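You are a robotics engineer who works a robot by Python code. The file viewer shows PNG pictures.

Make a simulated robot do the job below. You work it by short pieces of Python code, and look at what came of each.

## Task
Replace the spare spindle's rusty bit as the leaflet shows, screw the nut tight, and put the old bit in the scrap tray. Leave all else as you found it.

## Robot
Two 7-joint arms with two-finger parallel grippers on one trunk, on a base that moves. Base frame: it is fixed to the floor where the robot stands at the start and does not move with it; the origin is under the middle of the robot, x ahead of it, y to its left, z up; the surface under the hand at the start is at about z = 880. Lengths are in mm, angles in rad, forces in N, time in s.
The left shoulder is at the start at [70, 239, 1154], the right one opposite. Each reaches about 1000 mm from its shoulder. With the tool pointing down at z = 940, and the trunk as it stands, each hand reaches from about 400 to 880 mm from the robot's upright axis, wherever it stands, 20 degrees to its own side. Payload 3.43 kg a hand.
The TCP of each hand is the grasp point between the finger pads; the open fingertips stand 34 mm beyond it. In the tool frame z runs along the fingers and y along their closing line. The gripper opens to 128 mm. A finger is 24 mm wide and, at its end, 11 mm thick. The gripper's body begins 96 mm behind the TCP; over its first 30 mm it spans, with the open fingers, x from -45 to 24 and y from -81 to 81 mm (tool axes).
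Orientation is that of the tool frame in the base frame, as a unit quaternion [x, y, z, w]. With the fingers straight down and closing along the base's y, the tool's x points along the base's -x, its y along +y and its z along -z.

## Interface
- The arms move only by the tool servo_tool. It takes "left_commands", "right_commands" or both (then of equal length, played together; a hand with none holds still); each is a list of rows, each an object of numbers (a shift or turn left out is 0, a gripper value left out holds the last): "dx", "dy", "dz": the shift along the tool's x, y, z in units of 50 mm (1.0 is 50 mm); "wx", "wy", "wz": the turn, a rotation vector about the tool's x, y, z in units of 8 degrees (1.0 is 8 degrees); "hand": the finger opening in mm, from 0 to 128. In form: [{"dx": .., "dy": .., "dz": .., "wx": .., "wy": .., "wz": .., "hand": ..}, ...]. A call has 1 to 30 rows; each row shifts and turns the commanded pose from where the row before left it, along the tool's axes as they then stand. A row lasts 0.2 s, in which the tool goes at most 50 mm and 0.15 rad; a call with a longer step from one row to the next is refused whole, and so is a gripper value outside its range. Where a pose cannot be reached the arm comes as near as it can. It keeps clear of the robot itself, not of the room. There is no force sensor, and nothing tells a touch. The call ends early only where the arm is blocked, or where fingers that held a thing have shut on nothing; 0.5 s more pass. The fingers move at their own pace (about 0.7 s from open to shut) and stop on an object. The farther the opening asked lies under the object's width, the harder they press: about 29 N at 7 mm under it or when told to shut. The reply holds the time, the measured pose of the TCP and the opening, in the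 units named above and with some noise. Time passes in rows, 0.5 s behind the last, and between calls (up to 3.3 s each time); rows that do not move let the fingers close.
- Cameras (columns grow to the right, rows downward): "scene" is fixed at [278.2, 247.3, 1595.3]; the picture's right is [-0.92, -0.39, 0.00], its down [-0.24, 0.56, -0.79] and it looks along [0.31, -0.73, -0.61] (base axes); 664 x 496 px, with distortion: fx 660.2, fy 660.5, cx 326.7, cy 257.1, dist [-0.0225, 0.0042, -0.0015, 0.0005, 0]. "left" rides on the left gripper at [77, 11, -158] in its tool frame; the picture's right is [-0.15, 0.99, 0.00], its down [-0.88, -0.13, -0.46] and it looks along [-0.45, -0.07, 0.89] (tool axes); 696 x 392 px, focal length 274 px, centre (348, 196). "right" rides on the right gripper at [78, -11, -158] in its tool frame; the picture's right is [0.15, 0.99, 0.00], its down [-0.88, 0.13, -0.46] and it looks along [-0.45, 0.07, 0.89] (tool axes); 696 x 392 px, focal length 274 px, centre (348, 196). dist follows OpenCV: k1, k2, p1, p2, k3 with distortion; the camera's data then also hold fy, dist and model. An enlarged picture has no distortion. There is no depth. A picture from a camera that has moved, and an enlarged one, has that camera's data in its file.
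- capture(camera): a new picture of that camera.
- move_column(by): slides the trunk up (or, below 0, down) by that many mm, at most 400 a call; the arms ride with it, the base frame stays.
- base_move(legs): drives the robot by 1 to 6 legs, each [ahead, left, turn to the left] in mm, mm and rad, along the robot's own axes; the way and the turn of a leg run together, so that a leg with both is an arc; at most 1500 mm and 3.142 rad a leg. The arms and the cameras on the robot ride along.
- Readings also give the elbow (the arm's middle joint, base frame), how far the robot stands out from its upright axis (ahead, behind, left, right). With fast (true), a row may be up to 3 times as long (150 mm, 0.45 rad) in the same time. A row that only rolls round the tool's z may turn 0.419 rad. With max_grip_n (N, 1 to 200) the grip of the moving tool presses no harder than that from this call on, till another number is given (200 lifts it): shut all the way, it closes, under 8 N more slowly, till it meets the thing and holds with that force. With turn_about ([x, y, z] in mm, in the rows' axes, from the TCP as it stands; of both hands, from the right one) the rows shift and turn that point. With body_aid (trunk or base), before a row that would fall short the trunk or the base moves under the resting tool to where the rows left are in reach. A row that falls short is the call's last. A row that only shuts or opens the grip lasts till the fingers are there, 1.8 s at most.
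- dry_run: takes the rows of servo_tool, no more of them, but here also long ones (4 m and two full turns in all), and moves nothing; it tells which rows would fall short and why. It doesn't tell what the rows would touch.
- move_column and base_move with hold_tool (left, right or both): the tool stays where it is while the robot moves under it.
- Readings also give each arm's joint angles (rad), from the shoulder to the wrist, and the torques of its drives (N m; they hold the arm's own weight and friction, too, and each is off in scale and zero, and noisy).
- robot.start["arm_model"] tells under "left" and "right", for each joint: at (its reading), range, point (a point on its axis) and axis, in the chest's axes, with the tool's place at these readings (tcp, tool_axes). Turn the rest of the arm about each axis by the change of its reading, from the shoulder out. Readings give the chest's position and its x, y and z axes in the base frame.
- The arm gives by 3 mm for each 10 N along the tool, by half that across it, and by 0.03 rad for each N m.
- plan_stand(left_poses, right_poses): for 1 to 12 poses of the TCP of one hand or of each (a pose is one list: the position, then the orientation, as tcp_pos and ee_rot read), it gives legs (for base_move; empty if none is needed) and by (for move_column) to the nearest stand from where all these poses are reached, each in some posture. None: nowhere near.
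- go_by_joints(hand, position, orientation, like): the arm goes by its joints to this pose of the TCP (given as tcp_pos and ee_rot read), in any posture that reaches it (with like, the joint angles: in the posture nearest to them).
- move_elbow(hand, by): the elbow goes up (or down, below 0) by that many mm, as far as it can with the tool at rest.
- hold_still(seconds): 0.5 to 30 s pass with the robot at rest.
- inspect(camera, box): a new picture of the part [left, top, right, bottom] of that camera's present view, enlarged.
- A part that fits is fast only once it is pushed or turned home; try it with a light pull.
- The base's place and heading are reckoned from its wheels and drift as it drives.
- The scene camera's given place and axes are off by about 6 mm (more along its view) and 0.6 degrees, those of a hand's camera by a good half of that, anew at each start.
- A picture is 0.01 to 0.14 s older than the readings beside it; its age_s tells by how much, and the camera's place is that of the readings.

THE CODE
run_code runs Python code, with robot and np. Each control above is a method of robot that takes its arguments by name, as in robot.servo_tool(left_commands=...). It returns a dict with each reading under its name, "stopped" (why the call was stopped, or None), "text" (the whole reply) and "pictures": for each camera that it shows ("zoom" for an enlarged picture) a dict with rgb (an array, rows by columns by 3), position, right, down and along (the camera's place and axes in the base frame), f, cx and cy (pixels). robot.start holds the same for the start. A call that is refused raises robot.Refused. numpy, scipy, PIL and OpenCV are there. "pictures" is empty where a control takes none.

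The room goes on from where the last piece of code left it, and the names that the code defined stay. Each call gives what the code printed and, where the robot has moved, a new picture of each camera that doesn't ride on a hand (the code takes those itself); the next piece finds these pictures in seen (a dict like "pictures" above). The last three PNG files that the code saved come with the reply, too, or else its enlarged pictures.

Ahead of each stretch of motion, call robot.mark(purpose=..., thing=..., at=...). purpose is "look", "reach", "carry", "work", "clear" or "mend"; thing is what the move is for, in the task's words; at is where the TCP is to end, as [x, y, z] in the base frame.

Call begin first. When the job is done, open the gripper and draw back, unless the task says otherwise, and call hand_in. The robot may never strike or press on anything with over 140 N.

Request:
begin()

```text
The code runs in /workdir/runs/start0.
clock: 0.0
left_tcp_pos: [517.7, -71.4, 1243.8]
left_ee_rot: [-0.001, 1.0, -0.001, 0.0]
left_finger_gap: 127.8
left_joint angles: [2.03, 0.068, -1.293, 1.389, -1.15, 1.927, -1.676]
left_joint torques: [25.54, 2.62, 3.87, -2.9, 0.33, -0.01, 0.33]
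left_elbow: [451.5, 237.5, 1351.5]
right_tcp_pos: [394.2, -456.0, 1256.3]
right_ee_rot: [0.0, 1.0, 0.001, -0.001]
right_finger_gap: 128.0
right_joint angles: [0.037, 2.175, 0.422, 1.862, -0.848, 1.763, -2.655]
right_joint torques: [12.11, 21.24, 4.97, -5.23, -0.03, 0.05, -0.01]
right_elbow: [89.5, -583.5, 1409.7]
trunk travel left (down, up): [-634.0, 306.0]
robot x, y, heading: [1.5, -1.0, -0.002]
stands out: [566.0, 299.0, 309.0, 674.0]
chest position: [4.0, -2.8, 1154.2]
chest axes: [[1.0, 0.0, -0.0031], [0.0, 1.0, 0.0019], [0.0031, -0.0019, 1.0]]
at 0 s; pictures: scene
```

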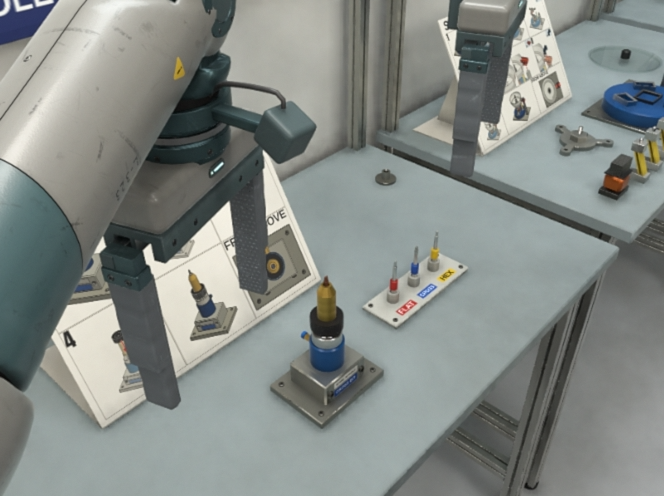

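```python
from PIL import Image
import json
def save(p,name,scale=1):
    im=Image.fromarray(np.asarray(p['rgb']).astype(np.uint8))
    if scale!=1: im=im.resize((int(im.width*scale),int(im.height*scale)),Image.LANCZOS)
    im.save(name)
print(robot.start.keys())
print(robot.start['arm_model'])
rl=robot.capture(camera='left'); rr=robot.capture(camera='right')
print(rl['text'])
print({k:v for k,v in rl['pictures']['left'].items() if k!='rgb'})
save(rl['pictures']['left'],'l.png',2); save(rr['pictures']['right'],'r.png',2)
```

```text
dict_keys(['stopped', 'text', 'clock', 'left_tcp_pos', 'left_ee_rot', 'left_finger_gap', 'left_joint angles', 'left_joint torques', 'left_elbow', 'right_tcp_pos', 'right_ee_rot', 'right_finger_gap', 'right_joint angles', 'right_joint torques', 'right_elbow', 'trunk travel left (down, up)', 'robot x, y, heading', 'stands out', 'chest position', 'chest axes', 'pictures', 'arm_model'])
{'left': {'at': [2.02982, 0.06807, -1.29311, 1.39015, -1.1493, 1.92632, -1.67604], 'range': [[-1.15192, 2.96706], [-0.40143, 2.56563], [-2.56563, 2.56563], [0.03491, 2.51327], [-2.86234, 2.86234], [-2.00713, 2.00713], [-3.00197, 3.00197]], 'point': [[66.4, 165.5, 0.2], [66.4, 241.7, 0.1], [181.1, 250.5, 57.3], [446.9, 239.8, 199.6], [486.4, 147.4, 250.2], [508.8, -65.7, 330.7], [509.1, -65.9, 275.7]], 'axis': [[0.0, -1.0, 0.0019], [-0.4459, 0.0017, 0.8951], [-0.893, -0.0688, -0.4447], [0.4455, -0.2752, -0.852], [-0.0977, 0.931, -0.3518], [0.9943, 0.1064, 0.0054], [-0.0058, 0.0033, 1.0]], 'slides': [False, False, False, False, False, False, False], 'tcp': [510.2, -66.5, 94.7], 'tool_axes': [[-1.0, -0.0014, -0.0058], [-0.0013, 1.0, -0.0033], [0.0058, -0.0033, -1.0]]}, 'right': {'at': [0.03683, 2.1752, 0.42254, 1.86174, -0.84806, 1.76261, -2.65499], 'range': [[-1.15192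, 2.96706], [-0.40143, 2.56563], [-2.56563, 2.56563], [0.03491, 2.51327], [-2.86234, 2.86234], [-2.00713, 2.00713], [-3.00197, 3.00197]], 'point': [[66.4, -161.1, 0.9], [66.4, -237.2, 1.0], [63.5, -342.8, 74.2], [86.0, -581.6, 257.1], [187.0, -555.6, 299.3], [385.4, -450.4, 343.8], [385.7, -450.5, 288.8]], 'axis': [[0.0, -1.0, 0.0019], [-0.9992, -0.0001, -0.0399], [-0.0227, -0.8218, 0.5694], [-0.4397, 0.5197, 0.7325], [0.8666, 0.4597, 0.1941], [-0.4677, 0.8839, -0.0049], [0.0053, -0.0027, -1.0]], 'slides': [False, False, False, False, False, False, False], 'tcp': [386.6, -451.0, 107.8], 'tool_axes': [[-1.0, -0.0001, -0.0053], [-0.0001, 1.0, -0.0027], [0.0053, -0.0027, -1.0]]}}
taken
{'position': array([ 440.3,  -60.8, 1404.2]), 'right': array([1.440e-01, 9.896e-01, 2.000e-04]), 'down': array([ 0.8812, -0.1283,  0.4551]), 'along': array([ 0.4503, -0.0654, -0.8905]), 'f': 274.5, 'cx': 348.0, 'cy': 196.0, 'age_s': 0.045}
at 0 s; pictures: l.png, r.png
```

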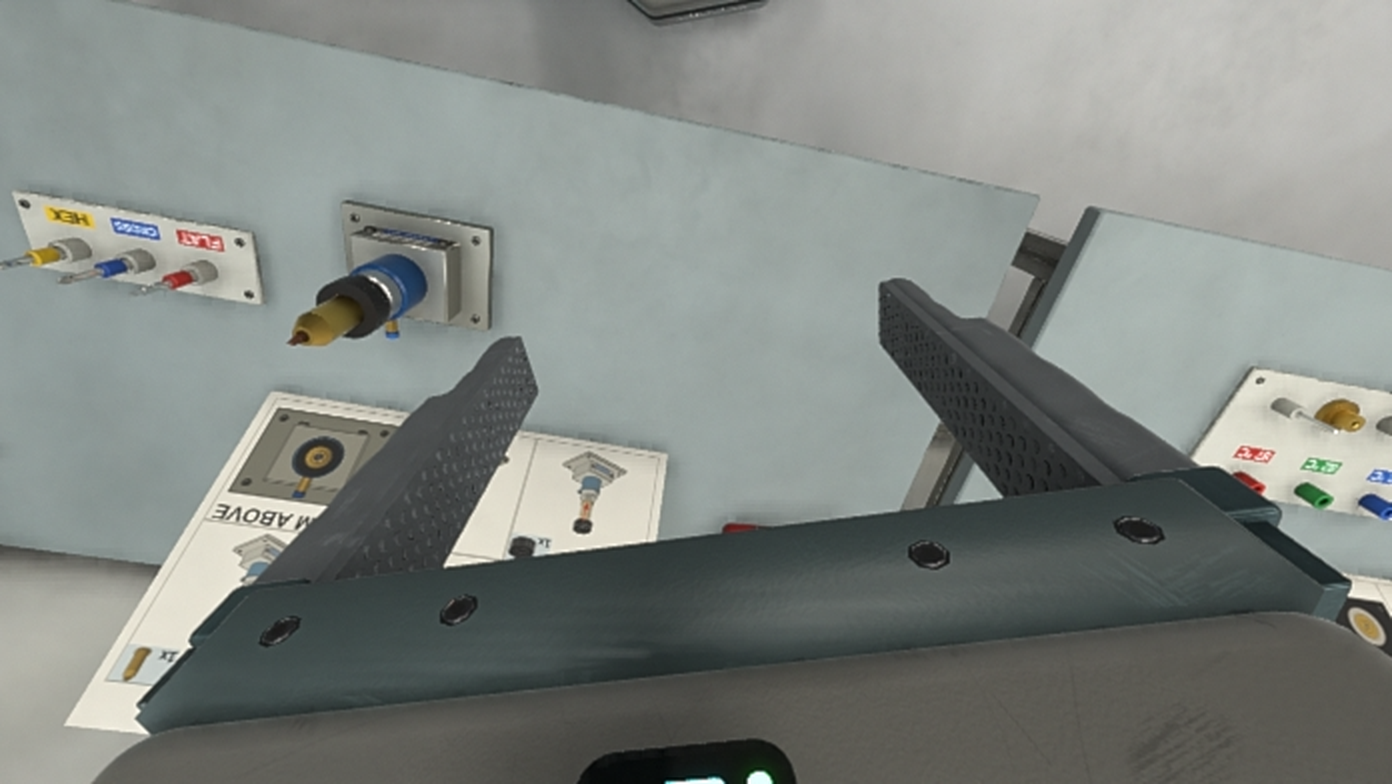

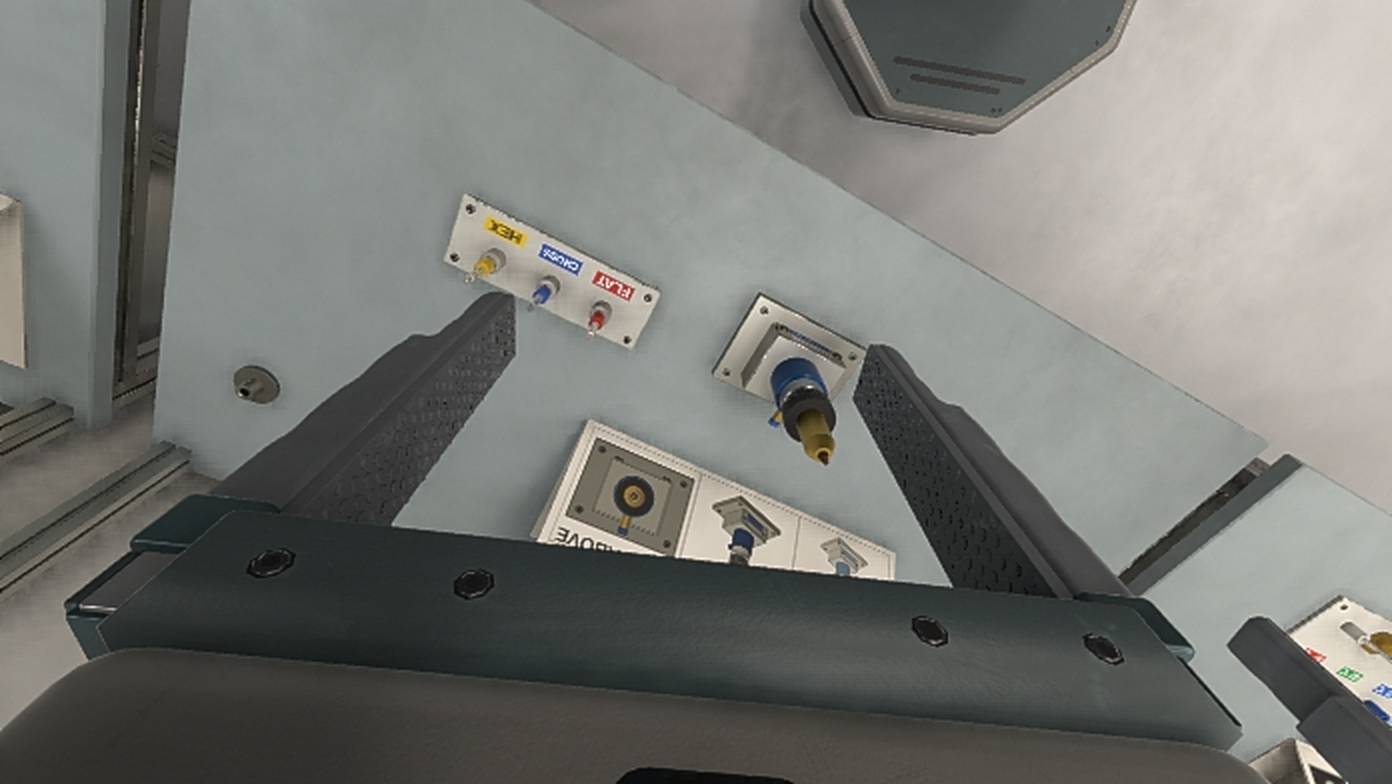

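```python
def insp(cam,box,name,scale=1):
    r=robot.inspect(camera=cam,box=box)
    p=r['pictures']['zoom']
    save(p,name,scale)
    return p
p=insp('scene',[20,160,340,440],'a.png'); print(p['rgb'].shape,{k:v for k,v in p.items() if k!='rgb'})
p=insp('scene',[250,260,410,430],'b.png')
p=insp('scene',[350,215,480,335],'c.png')
print({k:v for k,v in robot.start['pictures']['scene'].items() if k!='rgb'})
```

```text
(498, 664, 3) {'position': array([ 278.2,  247.3, 1595.3]), 'right': array([-0.9213, -0.389 ,  0.    ]), 'down': array([-0.2364,  0.5599, -0.7941]), 'along': array([ 0.3089, -0.7316, -0.6078]), 'f': 1166.7, 'cx': 593.3, 'cy': 171.9, 'age_s': 0.111}
{'position': array([ 278.2,  247.3, 1595.3]), 'right': array([-0.9213, -0.389 ,  0.    ]), 'down': array([-0.2364,  0.5599, -0.7941]), 'along': array([ 0.3089, -0.7316, -0.6078]), 'f': 660.2, 'cx': 326.7, 'cy': 257.1, 'fy': 660.5, 'dist': array([-0.0225,  0.0042, -0.0015,  0.0005,  0.    ]), 'model': 'radial', 'age_s': 0.111}
at 0 s; pictures: a.png, b.png, c.png
```

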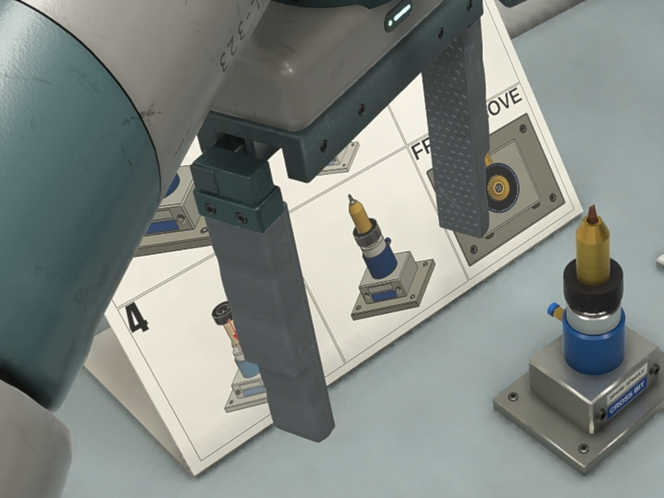

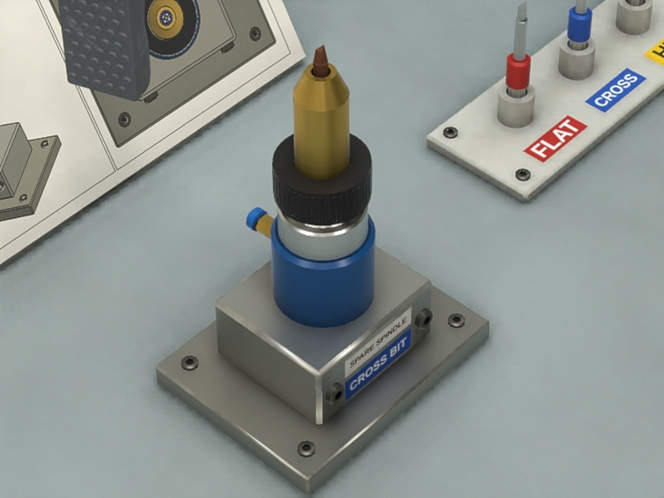

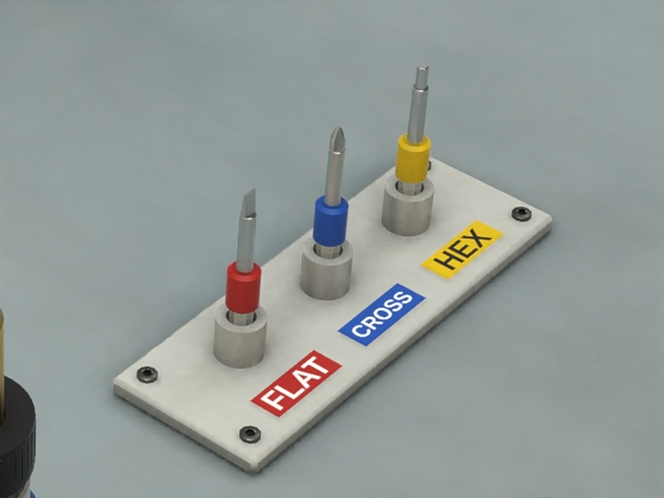

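```python
import cv2
from scipy.spatial.transform import Rotation as Rot
def ray(p,u,v):
    fx=p['f']; fy=p.get('fy',fx)
    x=(u-p['cx'])/fx; y=(v-p['cy'])/fy
    if 'dist' in p:
        K=np.array([[fx,0,p['cx']],[0,fy,p['cy']],[0,0,1]])
        x,y=cv2.undistortPoints(np.array([[[u,v]]],float),K,np.array(p['dist'],float))[0,0]
    d=np.array(p['along'])+x*np.array(p['right'])+y*np.array(p['down'])
    return np.array(p['position'],float),d/np.linalg.norm(d)
def onz(p,u,v,z):
    o,d=ray(p,u,v); return o+d*(z-o[2])/d[2]
def tri(*obs):
    A=np.zeros((3,3));b=np.zeros(3);R=[]
    for p,u,v in obs:
        o,d=ray(p,u,v);M=np.eye(3)-np.outer(d,d);A+=M;b+=M@o;R.append((o,M))
    X=np.linalg.solve(A,b)
    return X,[round(float(np.linalg.norm(M@(X-o))),1) for o,M in R]
def proj(p,X):
    d=np.array(X,float)-p['position']; z=d@p['along']
    x=d@p['right']/z;y=d@p['down']/z
    if 'dist' in p:
        k1,k2,p1,p2,k3=p['dist'];r2=x*x+y*y;s=1+k1*r2+k2*r2*r2+k3*r2**3
        x,y=x*s+2*p1*x*y+p2*(r2+2*x*x),y*s+p1*(r2+2*y*y)+2*p2*x*y
    return np.array([p['cx']+p['f']*x,p['cy']+p.get('fy',p['f'])*y])
S0=robot.start['pictures']['scene'];L0=rl['pictures']['left'];R0=rr['pictures']['right']
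np.set_printoptions(precision=2,suppress=True)
print('tip',tri((S0,326,276),(L0,289/2,344/2),(R0,826/2,463/2)))
print('flat tip',tri((S0,395,260),(L0,131/2,292/2),(R0,590/2,336/2)))
print('cross tip',tri((S0,416,246),(L0,59/2,281/2),(R0,529/2,310/2)))
print('peg',tri((S0,385,178),(R0,257/2,384/2)))
print('plate corner',tri((S0,322,427),(L0,493/2,227/2)))
print('plate corner R',tri((S0,383,371),(L0,343/2,202/2),(R0,760/2,293/2)))
print('leaflet br',tri((S0,322,279),(L0,273/2,391/2),(R0,588/2,420/2)))
print('leaflet bl',tri((S0,103,428),(L0,668/2,453/2),(R0,896/2,551/2)))
print('red',onz(L0,740/2,526/2,890))
print('leaflet top right',onz(L0,65/2,724/2,1050))
p=insp('left',[0,170,380,390],'a.png',2)
p=insp('right',[80,150,180,230],'b.png')
p=insp('scene',[355,155,415,200],'c.png')
```

```text
tip (array([ 530.06, -337.3 , 1078.91]), [3.8, 3.6, 0.3])
flat tip (array([ 498.26, -530.21,  975.23]), [5.2, 4.8, 0.6])
cross tip (array([ 481.67, -582.52,  973.04]), [6.5, 4.8, 1.8])
peg (array([ 624.64, -872.55,  908.13]), [3.2, 3.2])
plate corner (array([ 503.7 , -260.92,  885.81]), [3.8, 3.8])
plate corner R (array([ 461.88, -380.92,  894.2 ]), [5.4, 4.1, 1.5])
leaflet br (array([ 627.67, -537.62,  893.56]), [8.9, 6.7, 2.7])
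leaflet bl (array([ 767.11, -143.13,  890.93]), [3.7, 4.4, 1.1])
red [886.89 -72.28 890.  ]
leaflet top right [ 910.84 -797.61 1050.  ]
at 0 s; pictures: a.png, b.png, c.png
```

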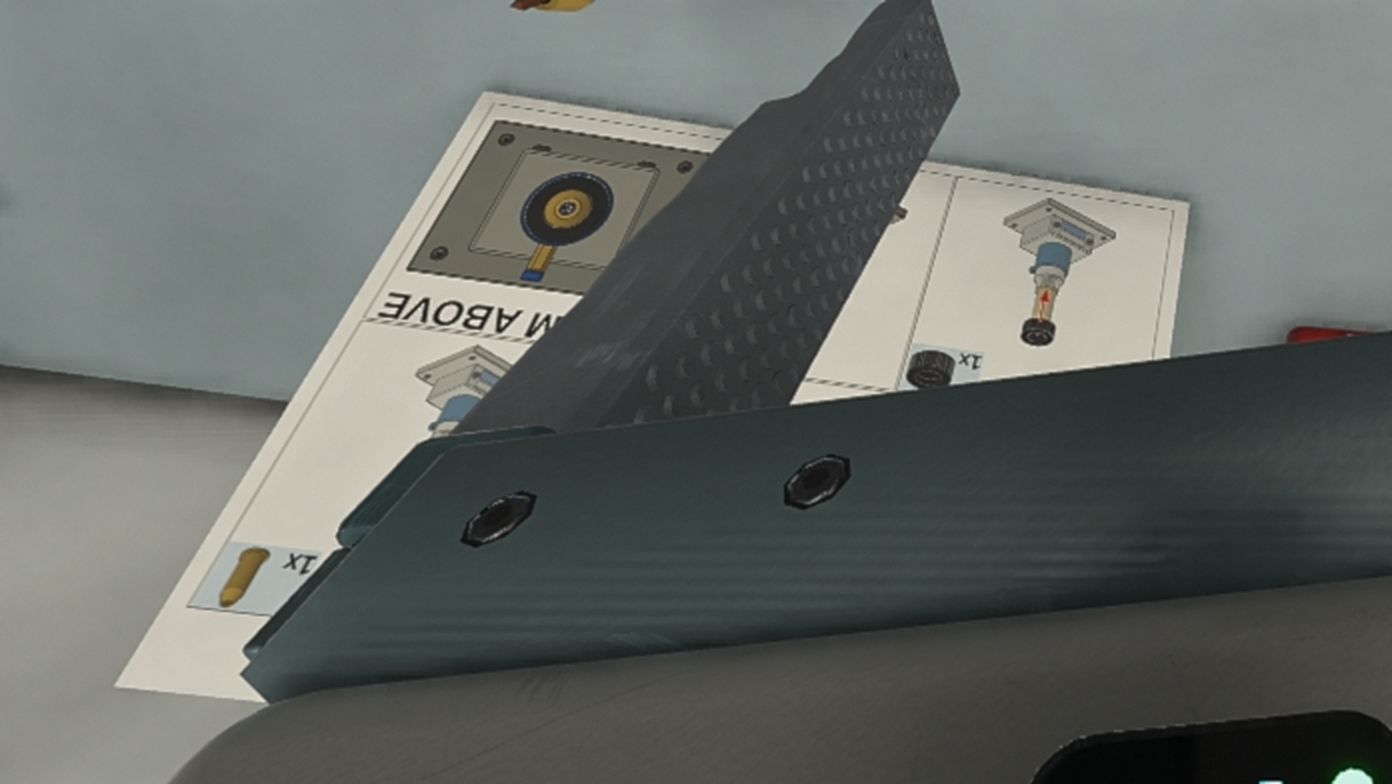

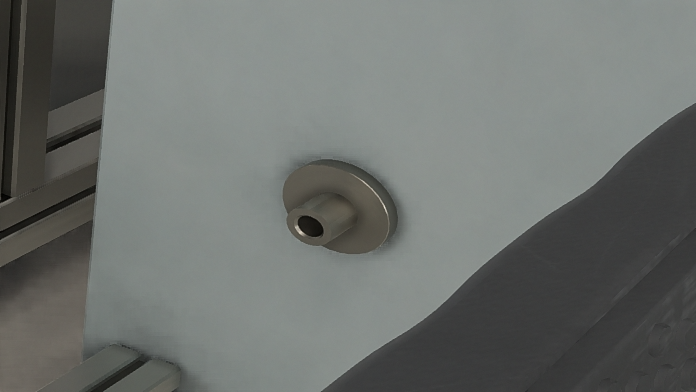

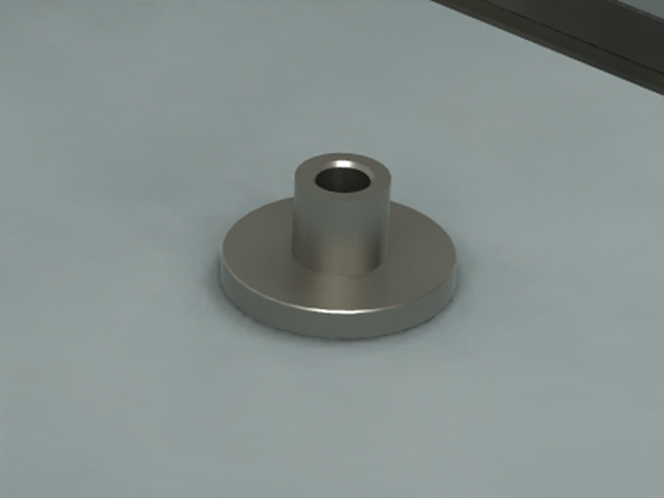

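```python
from scipy.spatial.transform import Slerp
RD=Rot.from_quat([0,1,0,0])
def down(yaw_deg=0): return Rot.from_euler('z',yaw_deg,degrees=True)*RD
state={'last':robot.start}
cmd={h:(np.array(robot.start[h+'_tcp_pos'],float),Rot.from_quat(robot.start[h+'_ee_rot'])) for h in('left','right')}
def meas(h,r=None):
    r=r or state['last']; return np.array(r[h+'_tcp_pos'],float),Rot.from_quat(r[h+'_ee_rot'])
def rows_from(p0,R0,poses,hands=None):
    rows=[]
    for i,(p,R) in enumerate(poses):
        d=R0.inv().apply(p-p0)/50; w=(R0.inv()*R).as_rotvec()/np.radians(8)
        d=np.where(abs(d)<1e-7,0,d); w=np.where(abs(w)<1e-7,0,w)
        row=dict(dx=float(d[0]),dy=float(d[1]),dz=float(d[2]),wx=float(w[0]),wy=float(w[1]),wz=float(w[2]))
        if hands is not None and hands[i] is not None: row['hand']=float(hands[i])
        rows.append(row); p0,R0=p,R
    return rows
def ease(n):
    if n<=2: return np.arange(1,n+1)/n
    w=np.ones(n); w[0]=w[-1]=0.45
    if n>5: w[1]=w[-2]=0.85
    return np.cumsum(w)/w.sum()
def line(p0,R0,p1,R1,v=40,w=0.13,n=None):
    p1=np.array(p1,float); D=np.linalg.norm(p1-p0); A=(R0.inv()*R1).magnitude()
    if n is None:
        n=1
        while True:
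            m=np.diff(np.r_[0,ease(n)]).max()
            if m*D<=v and m*A<=w: break
            n+=1
    rv=(R0.inv()*R1).as_rotvec()
    return [(p0+(p1-p0)*s,R0*Rot.from_rotvec(rv*s)) for s in ease(n)]
def report(r,hs=('left','right')):
    print('stopped:',r['stopped'],'clock',r.get('clock'))
    for h in hs:
        p,R=meas(h,r); e=(R*cmd[h][1].inv()).as_rotvec()
        print(h,p,'err',p-cmd[h][0],'rot err deg',np.degrees(e),'gap',r[h+'_finger_gap'])
        print('  q',r[h+'_joint angles'],'tau',r[h+'_joint torques'])
def play(L=None,Rr=None,hl=None,hr=None,quiet=False,**kw):
    a={}
    if L is not None: a['left_commands']=rows_from(*cmd['left'],L,hl)
    if Rr is not None: a['right_commands']=rows_from(*cmd['right'],Rr,hr)
    r=robot.servo_tool(**a,**kw)
    if L is not None: cmd['left']=L[-1]
    if Rr is not None: cmd['right']=Rr[-1]
    state['last']=r
    if not quiet: report(r,[h for h,x in(('left',L),('right',Rr)) if x is not None])
    if r['stopped']: print(r['text'])
    return r
Rt=Rot.from_euler('y',-18,degrees=True)*down(0)
P=line(*cmd['left'],[590,130,1230],Rt)
print(robot.dry_run(left_commands=rows_from(*cmd['left'],P))['text'])
robot.mark(purpose='look',thing='leaflet and scrap tray',at=[590,130,1230])
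r=play(L=P); print(r['text'])
L1=robot.capture(camera='left')['pictures']['left']; save(L1,'l.png',2)
p=insp('scene',[0,100,340,440],'a.png',2)
```

```text
every row is in reach
stopped: None clock 2.6
left [ 590.   130.8 1232.1] err [0.  0.8 2.1] rot err deg [ 0.15 -0.06 -0.21] gap 127.8
  q [2.138, 0.545, -1.518, 1.745, -1.33, 1.709, -1.922] tau [23.21, -1.71, 5.01, -4.12, 0.12, 0.05, 0.22]
clock: 2.6
left_tcp_pos: [590.0, 130.8, 1232.1]
left_ee_rot: [0.002, 0.988, 0.001, 0.157]
left_finger_gap: 127.8
left_joint angles: [2.138, 0.545, -1.518, 1.745, -1.33, 1.709, -1.922]
left_joint torques: [23.21, -1.71, 5.01, -4.12, 0.12, 0.05, 0.22]
left_elbow: [394.7, 435.6, 1360.5]
right_tcp_pos: [393.9, -455.7, 1256.1]
right_ee_rot: [0.0, 1.0, 0.001, -0.001]
right_finger_gap: 128.0
right_joint angles: [0.037, 2.173, 0.421, 1.861, -0.848, 1.765, -2.656]
right_joint torques: [12.39, 21.4, 4.75, -5.1, -0.03, 0.07, -0.01]
right_elbow: [88.8, -584.8, 1410.0]
left joints allow a turn about the tool's z of: [1.047, -5.411]
trunk travel left (down, up): [-634.0, 306.0]
robot x, y, heading: [1.5, -1.0, -0.002]
stands out: [611.0, 299.0, 502.0, 673.0]
chest position: [3.3, -0.9, 1153.4]
chest axes: [[1.0, 0.0001, -0.003], [-0.0001, 1.0, 0.001], [0.003, -0.001, 1.0]]
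at 3 s; pictures: scene, l.png, a.png
```

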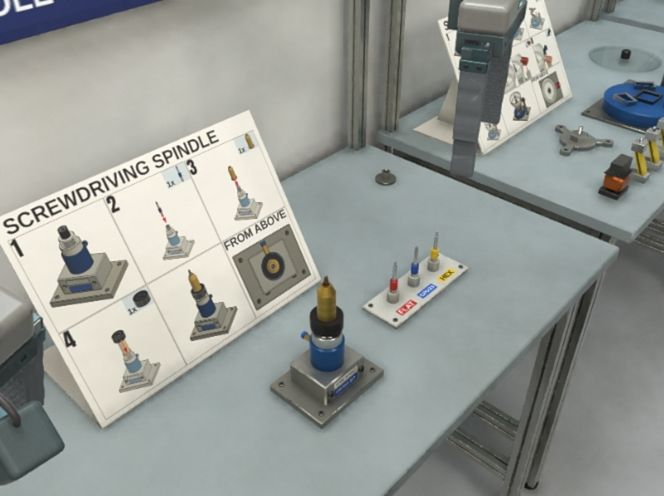

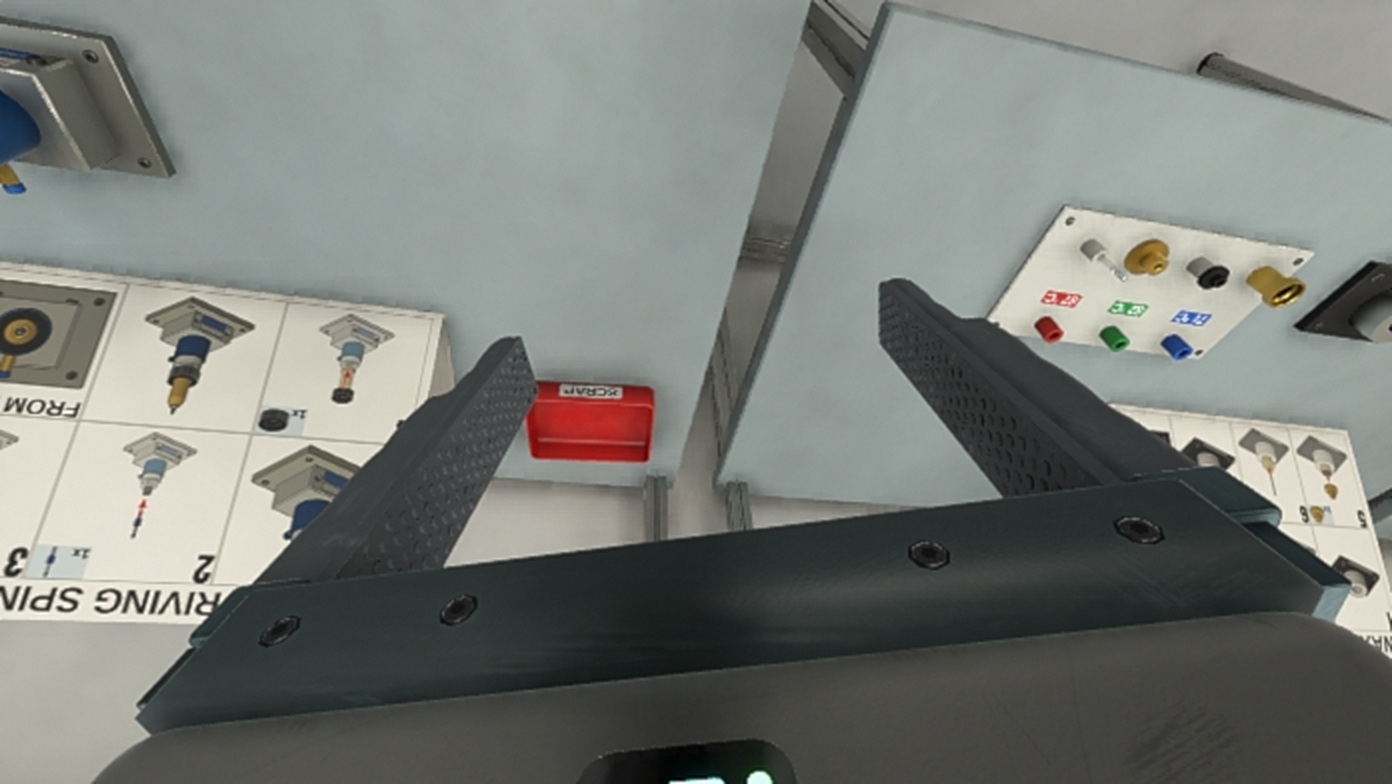

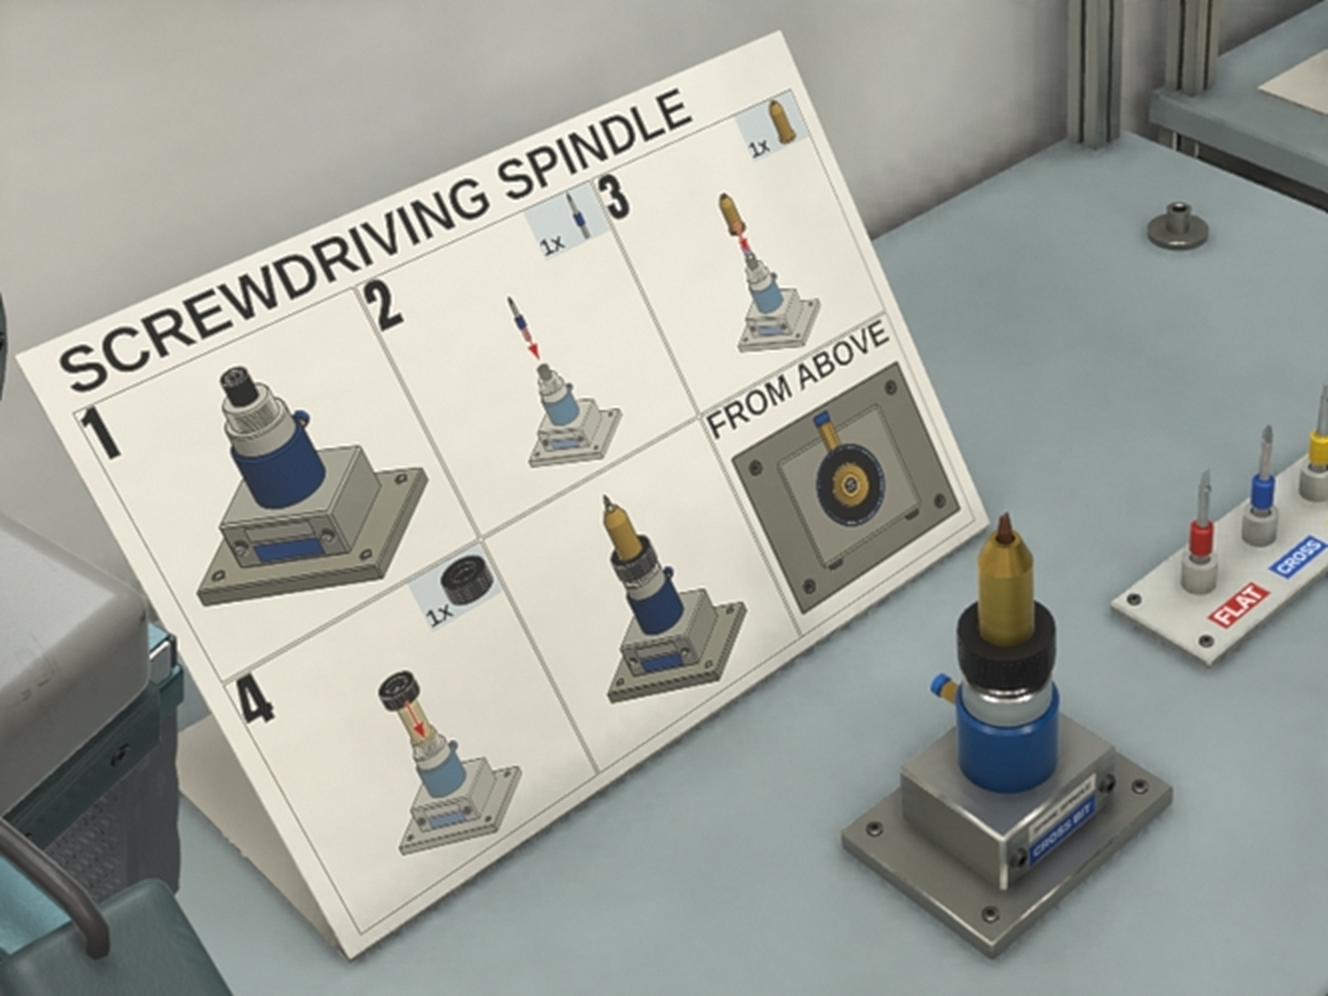

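```python
S1=seen['scene']
p=insp('scene',[35,215,135,315],'a.png',2)
p=insp('scene',[140,150,280,270],'b.png',2)
p=insp('scene',[95,260,245,400],'c.png',2)
```

```text
at 3 s; pictures: a.png, b.png, c.png
```

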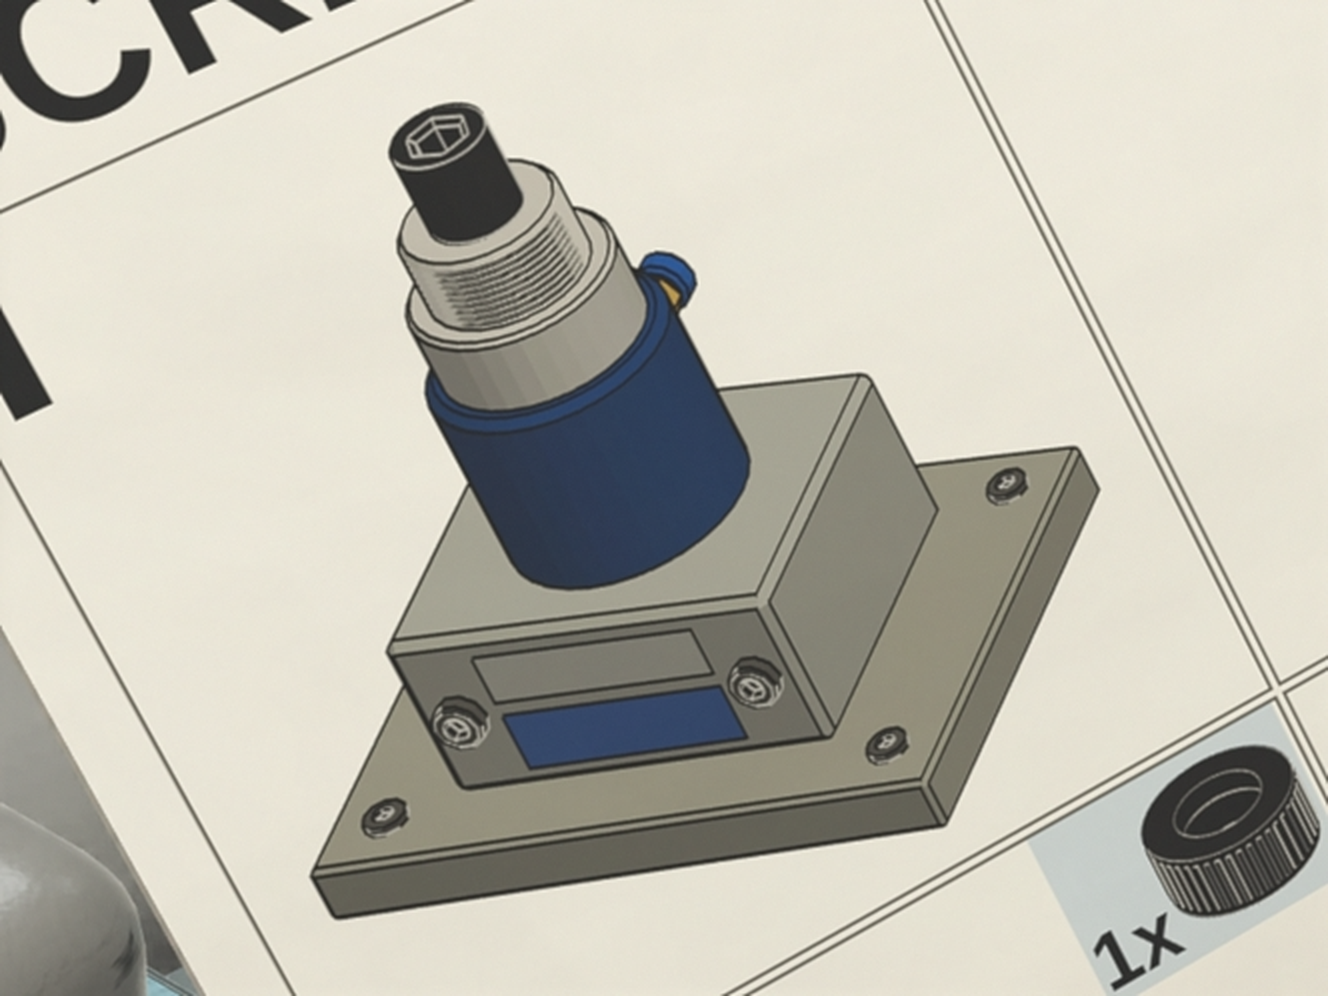

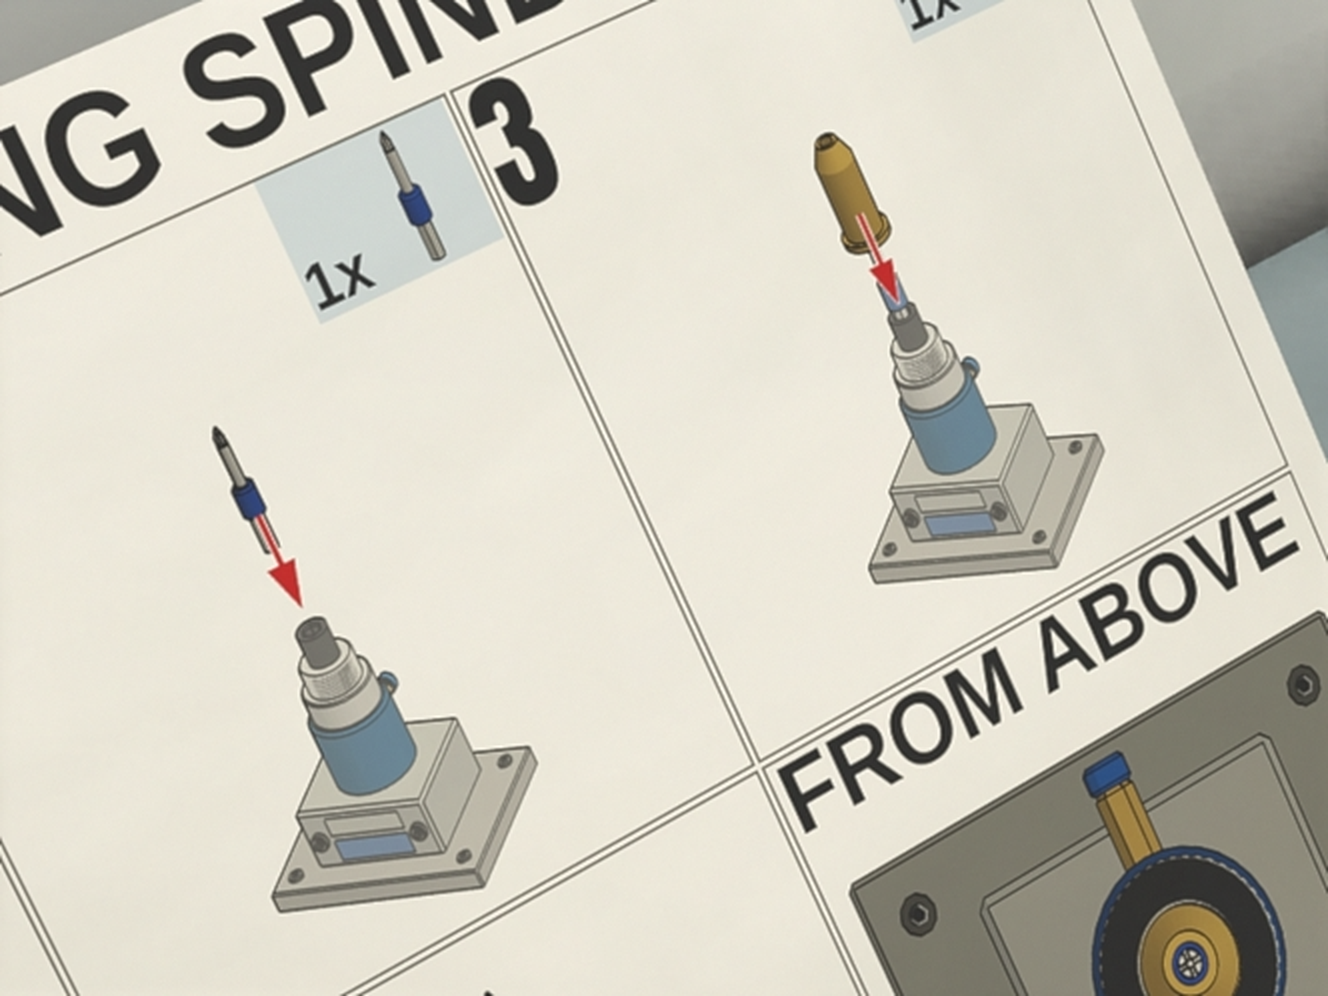

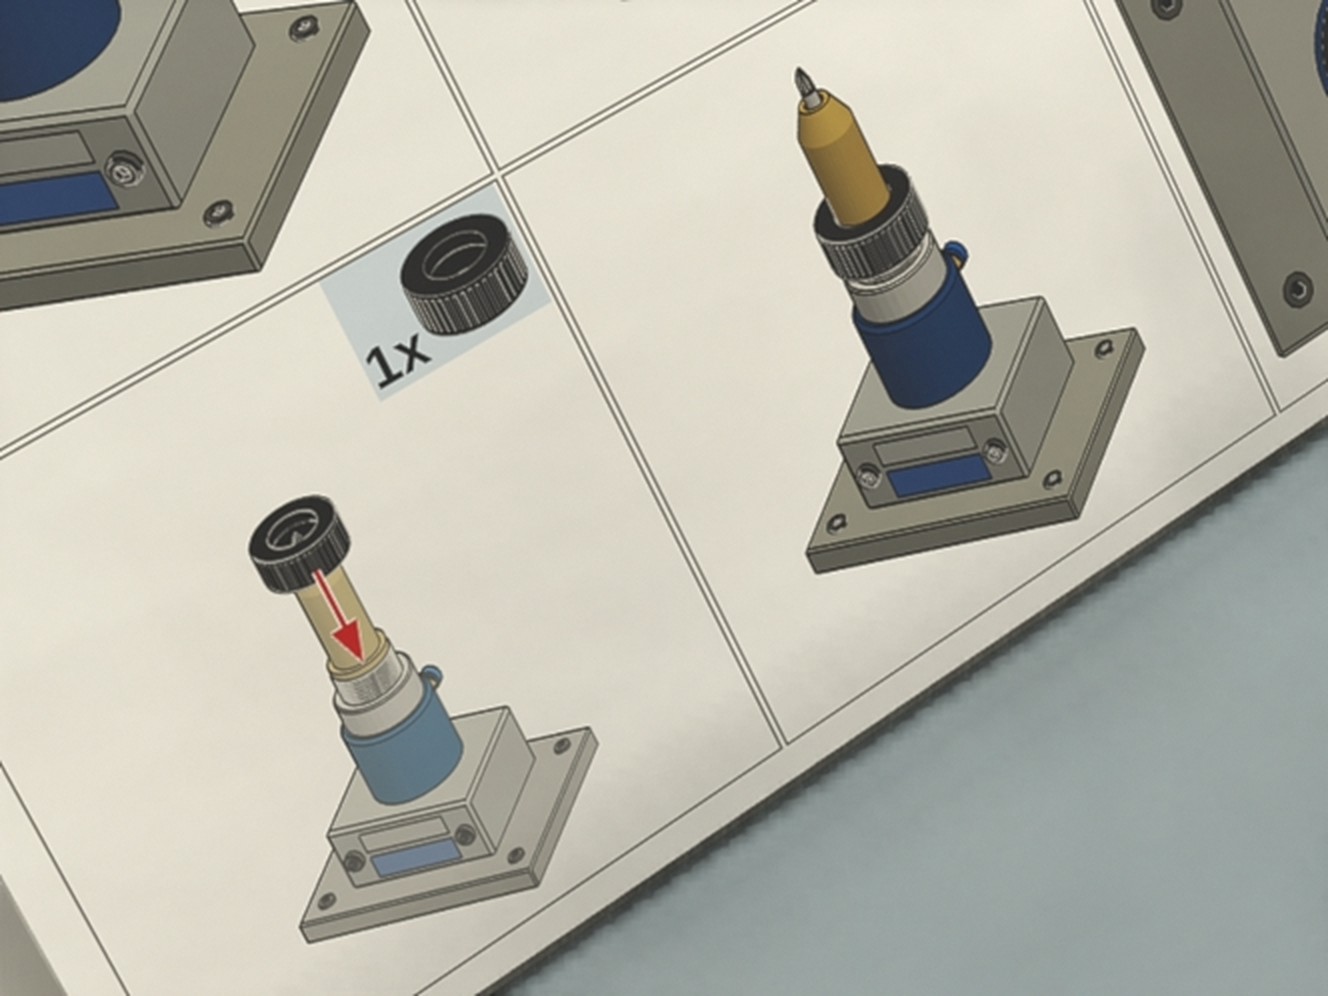

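```python
Zs=insp('scene',[271,270,381,380],'a.png',2)
Zr=insp('right',[345,140,461,240],'b.png',2)
Zs2=insp('scene',[371,225,481,308],'c.png',2)
for z in (Zs,Zr,Zs2): print({k:v for k,v in z.items() if k!='rgb'})
```

```text
{'position': array([ 278.2,  247.3, 1595.3]), 'right': array([-0.92, -0.39,  0.  ]), 'down': array([-0.24,  0.56, -0.79]), 'along': array([ 0.31, -0.73, -0.61]), 'f': 2983.2, 'cx': 335.1, 'cy': -58.4, 'age_s': 0.104}
{'position': array([ 316.4, -465.4, 1414.4]), 'right': array([-0.15,  0.99,  0.  ]), 'down': array([0.88, 0.13, 0.45]), 'along': array([ 0.45,  0.07, -0.89]), 'f': 1076.1, 'cx': 132.4, 'cy': 219.5, 'age_s': 0.031}
{'position': array([ 278.2,  247.3, 1595.3]), 'right': array([-0.92, -0.39,  0.  ]), 'down': array([-0.24,  0.56, -0.79]), 'along': array([ 0.31, -0.73, -0.61]), 'f': 3956.6, 'cx': -263.8, 'cy': 192.3, 'age_s': 0.104}
at 3 s; pictures: a.png, b.png, c.png
```

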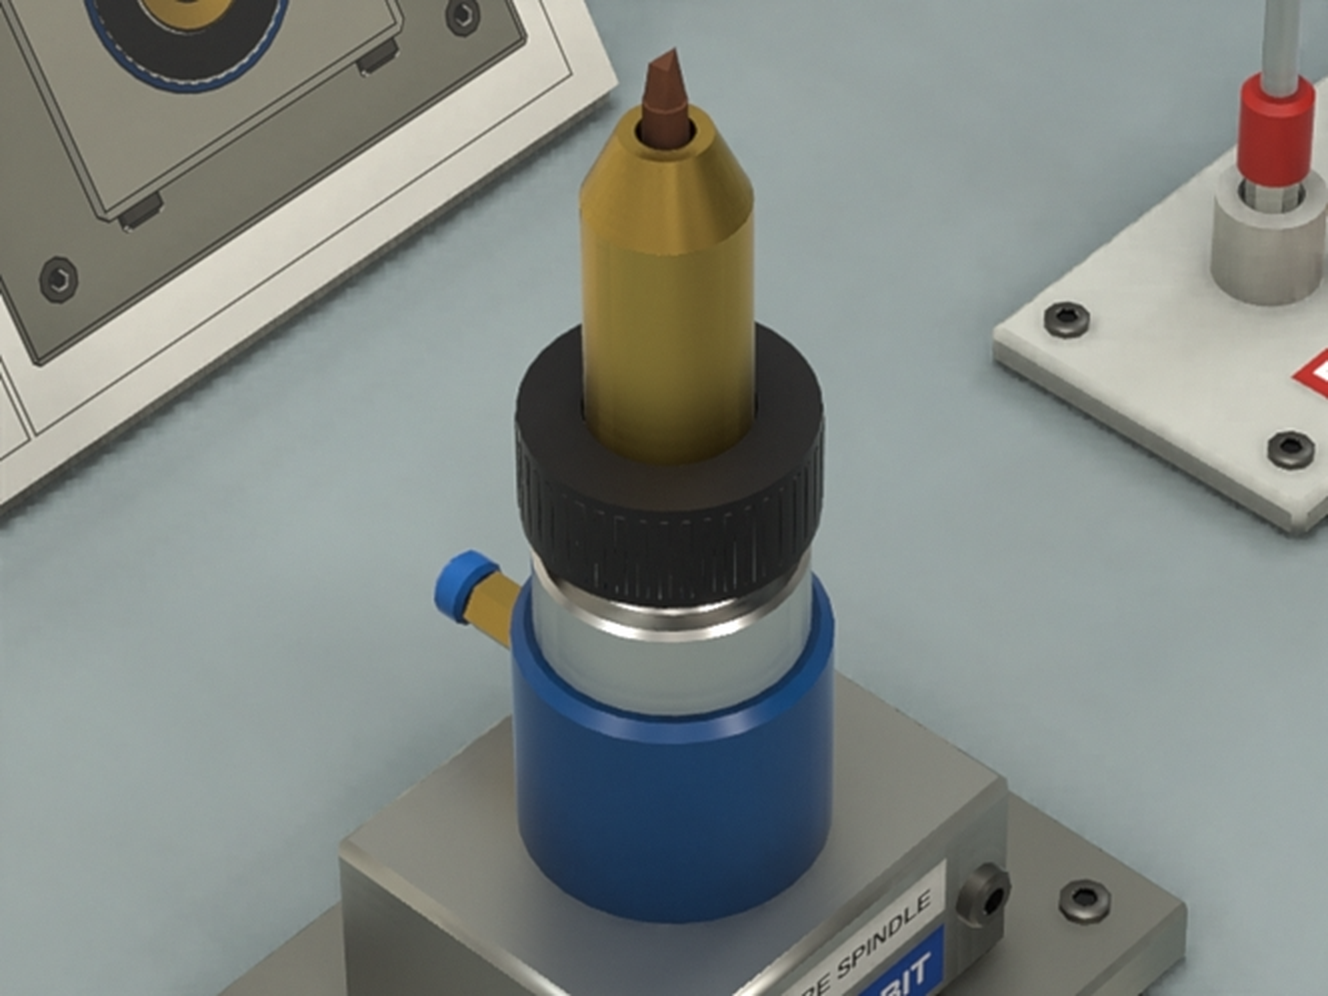

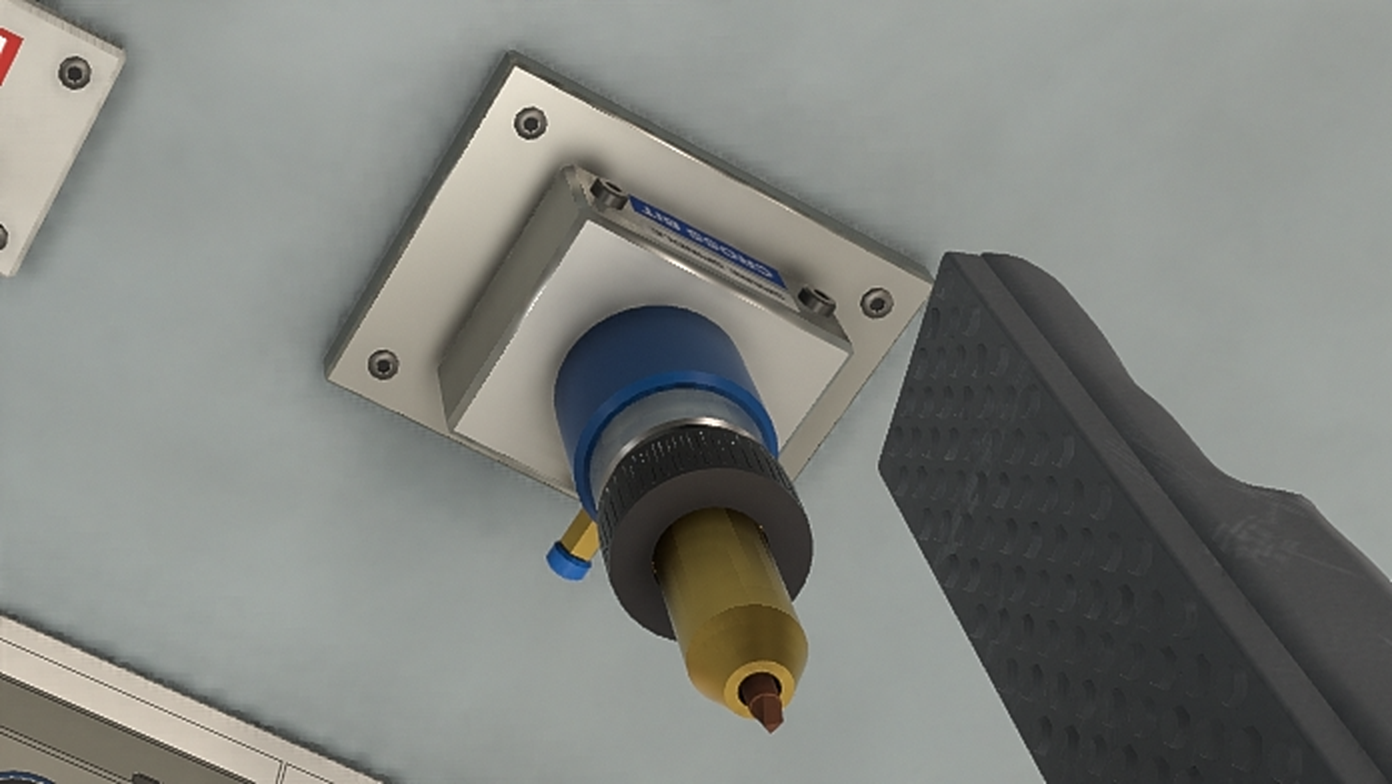

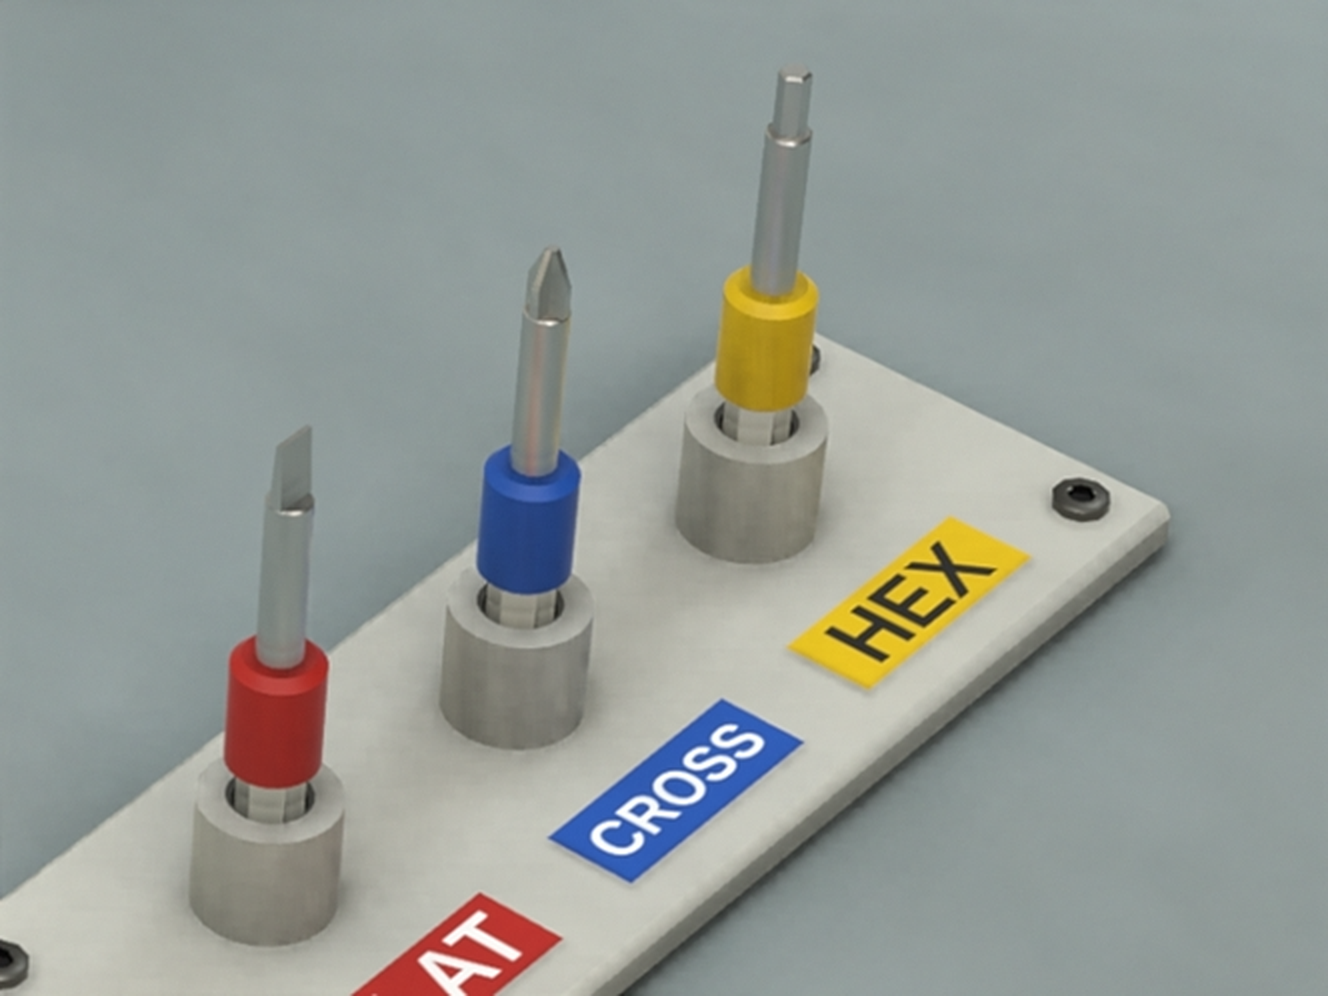

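```python
import time
np.set_printoptions(precision=3,suppress=True)
def camR(p):
    M=np.array([p['right'],p['down'],p['along']],float).T
    return Rot.from_matrix(M)
t=time.time();ps=[];Rs=[]
for i in range(8):
    r=robot.capture(camera='right');p=r['pictures']['right'];ps.append(p['position']);Rs.append(camR(p))
print(r.keys(),time.time()-t)
print(np.array(ps)); print(np.degrees([(R*Rs[0].inv()).as_rotvec() for R in Rs]))
Zt=insp('left',[245,175,361,241],'a.png',2)
Zr2=insp('right',[215,92,335,180],'b.png',2)
Zl=insp('left',[0,0,150,100],'c.png',2)
```

```text
dict_keys(['stopped', 'text', 'taken', 'pictures']) 2.8449456691741943
[[ 316.4 -465.4 1414.4]
 [ 316.4 -465.4 1414.4]
 [ 316.4 -465.4 1414.4]
 [ 316.4 -465.4 1414.4]
 [ 316.4 -465.4 1414.4]
 [ 316.4 -465.4 1414.4]
 [ 316.4 -465.4 1414.4]
 [ 316.4 -465.4 1414.4]]
[[0. 0. 0.]
 [0. 0. 0.]
 [0. 0. 0.]
 [0. 0. 0.]
 [0. 0. 0.]
 [0. 0. 0.]
 [0. 0. 0.]
 [0. 0. 0.]]
at 3 s; pictures: a.png, b.png, c.png
```

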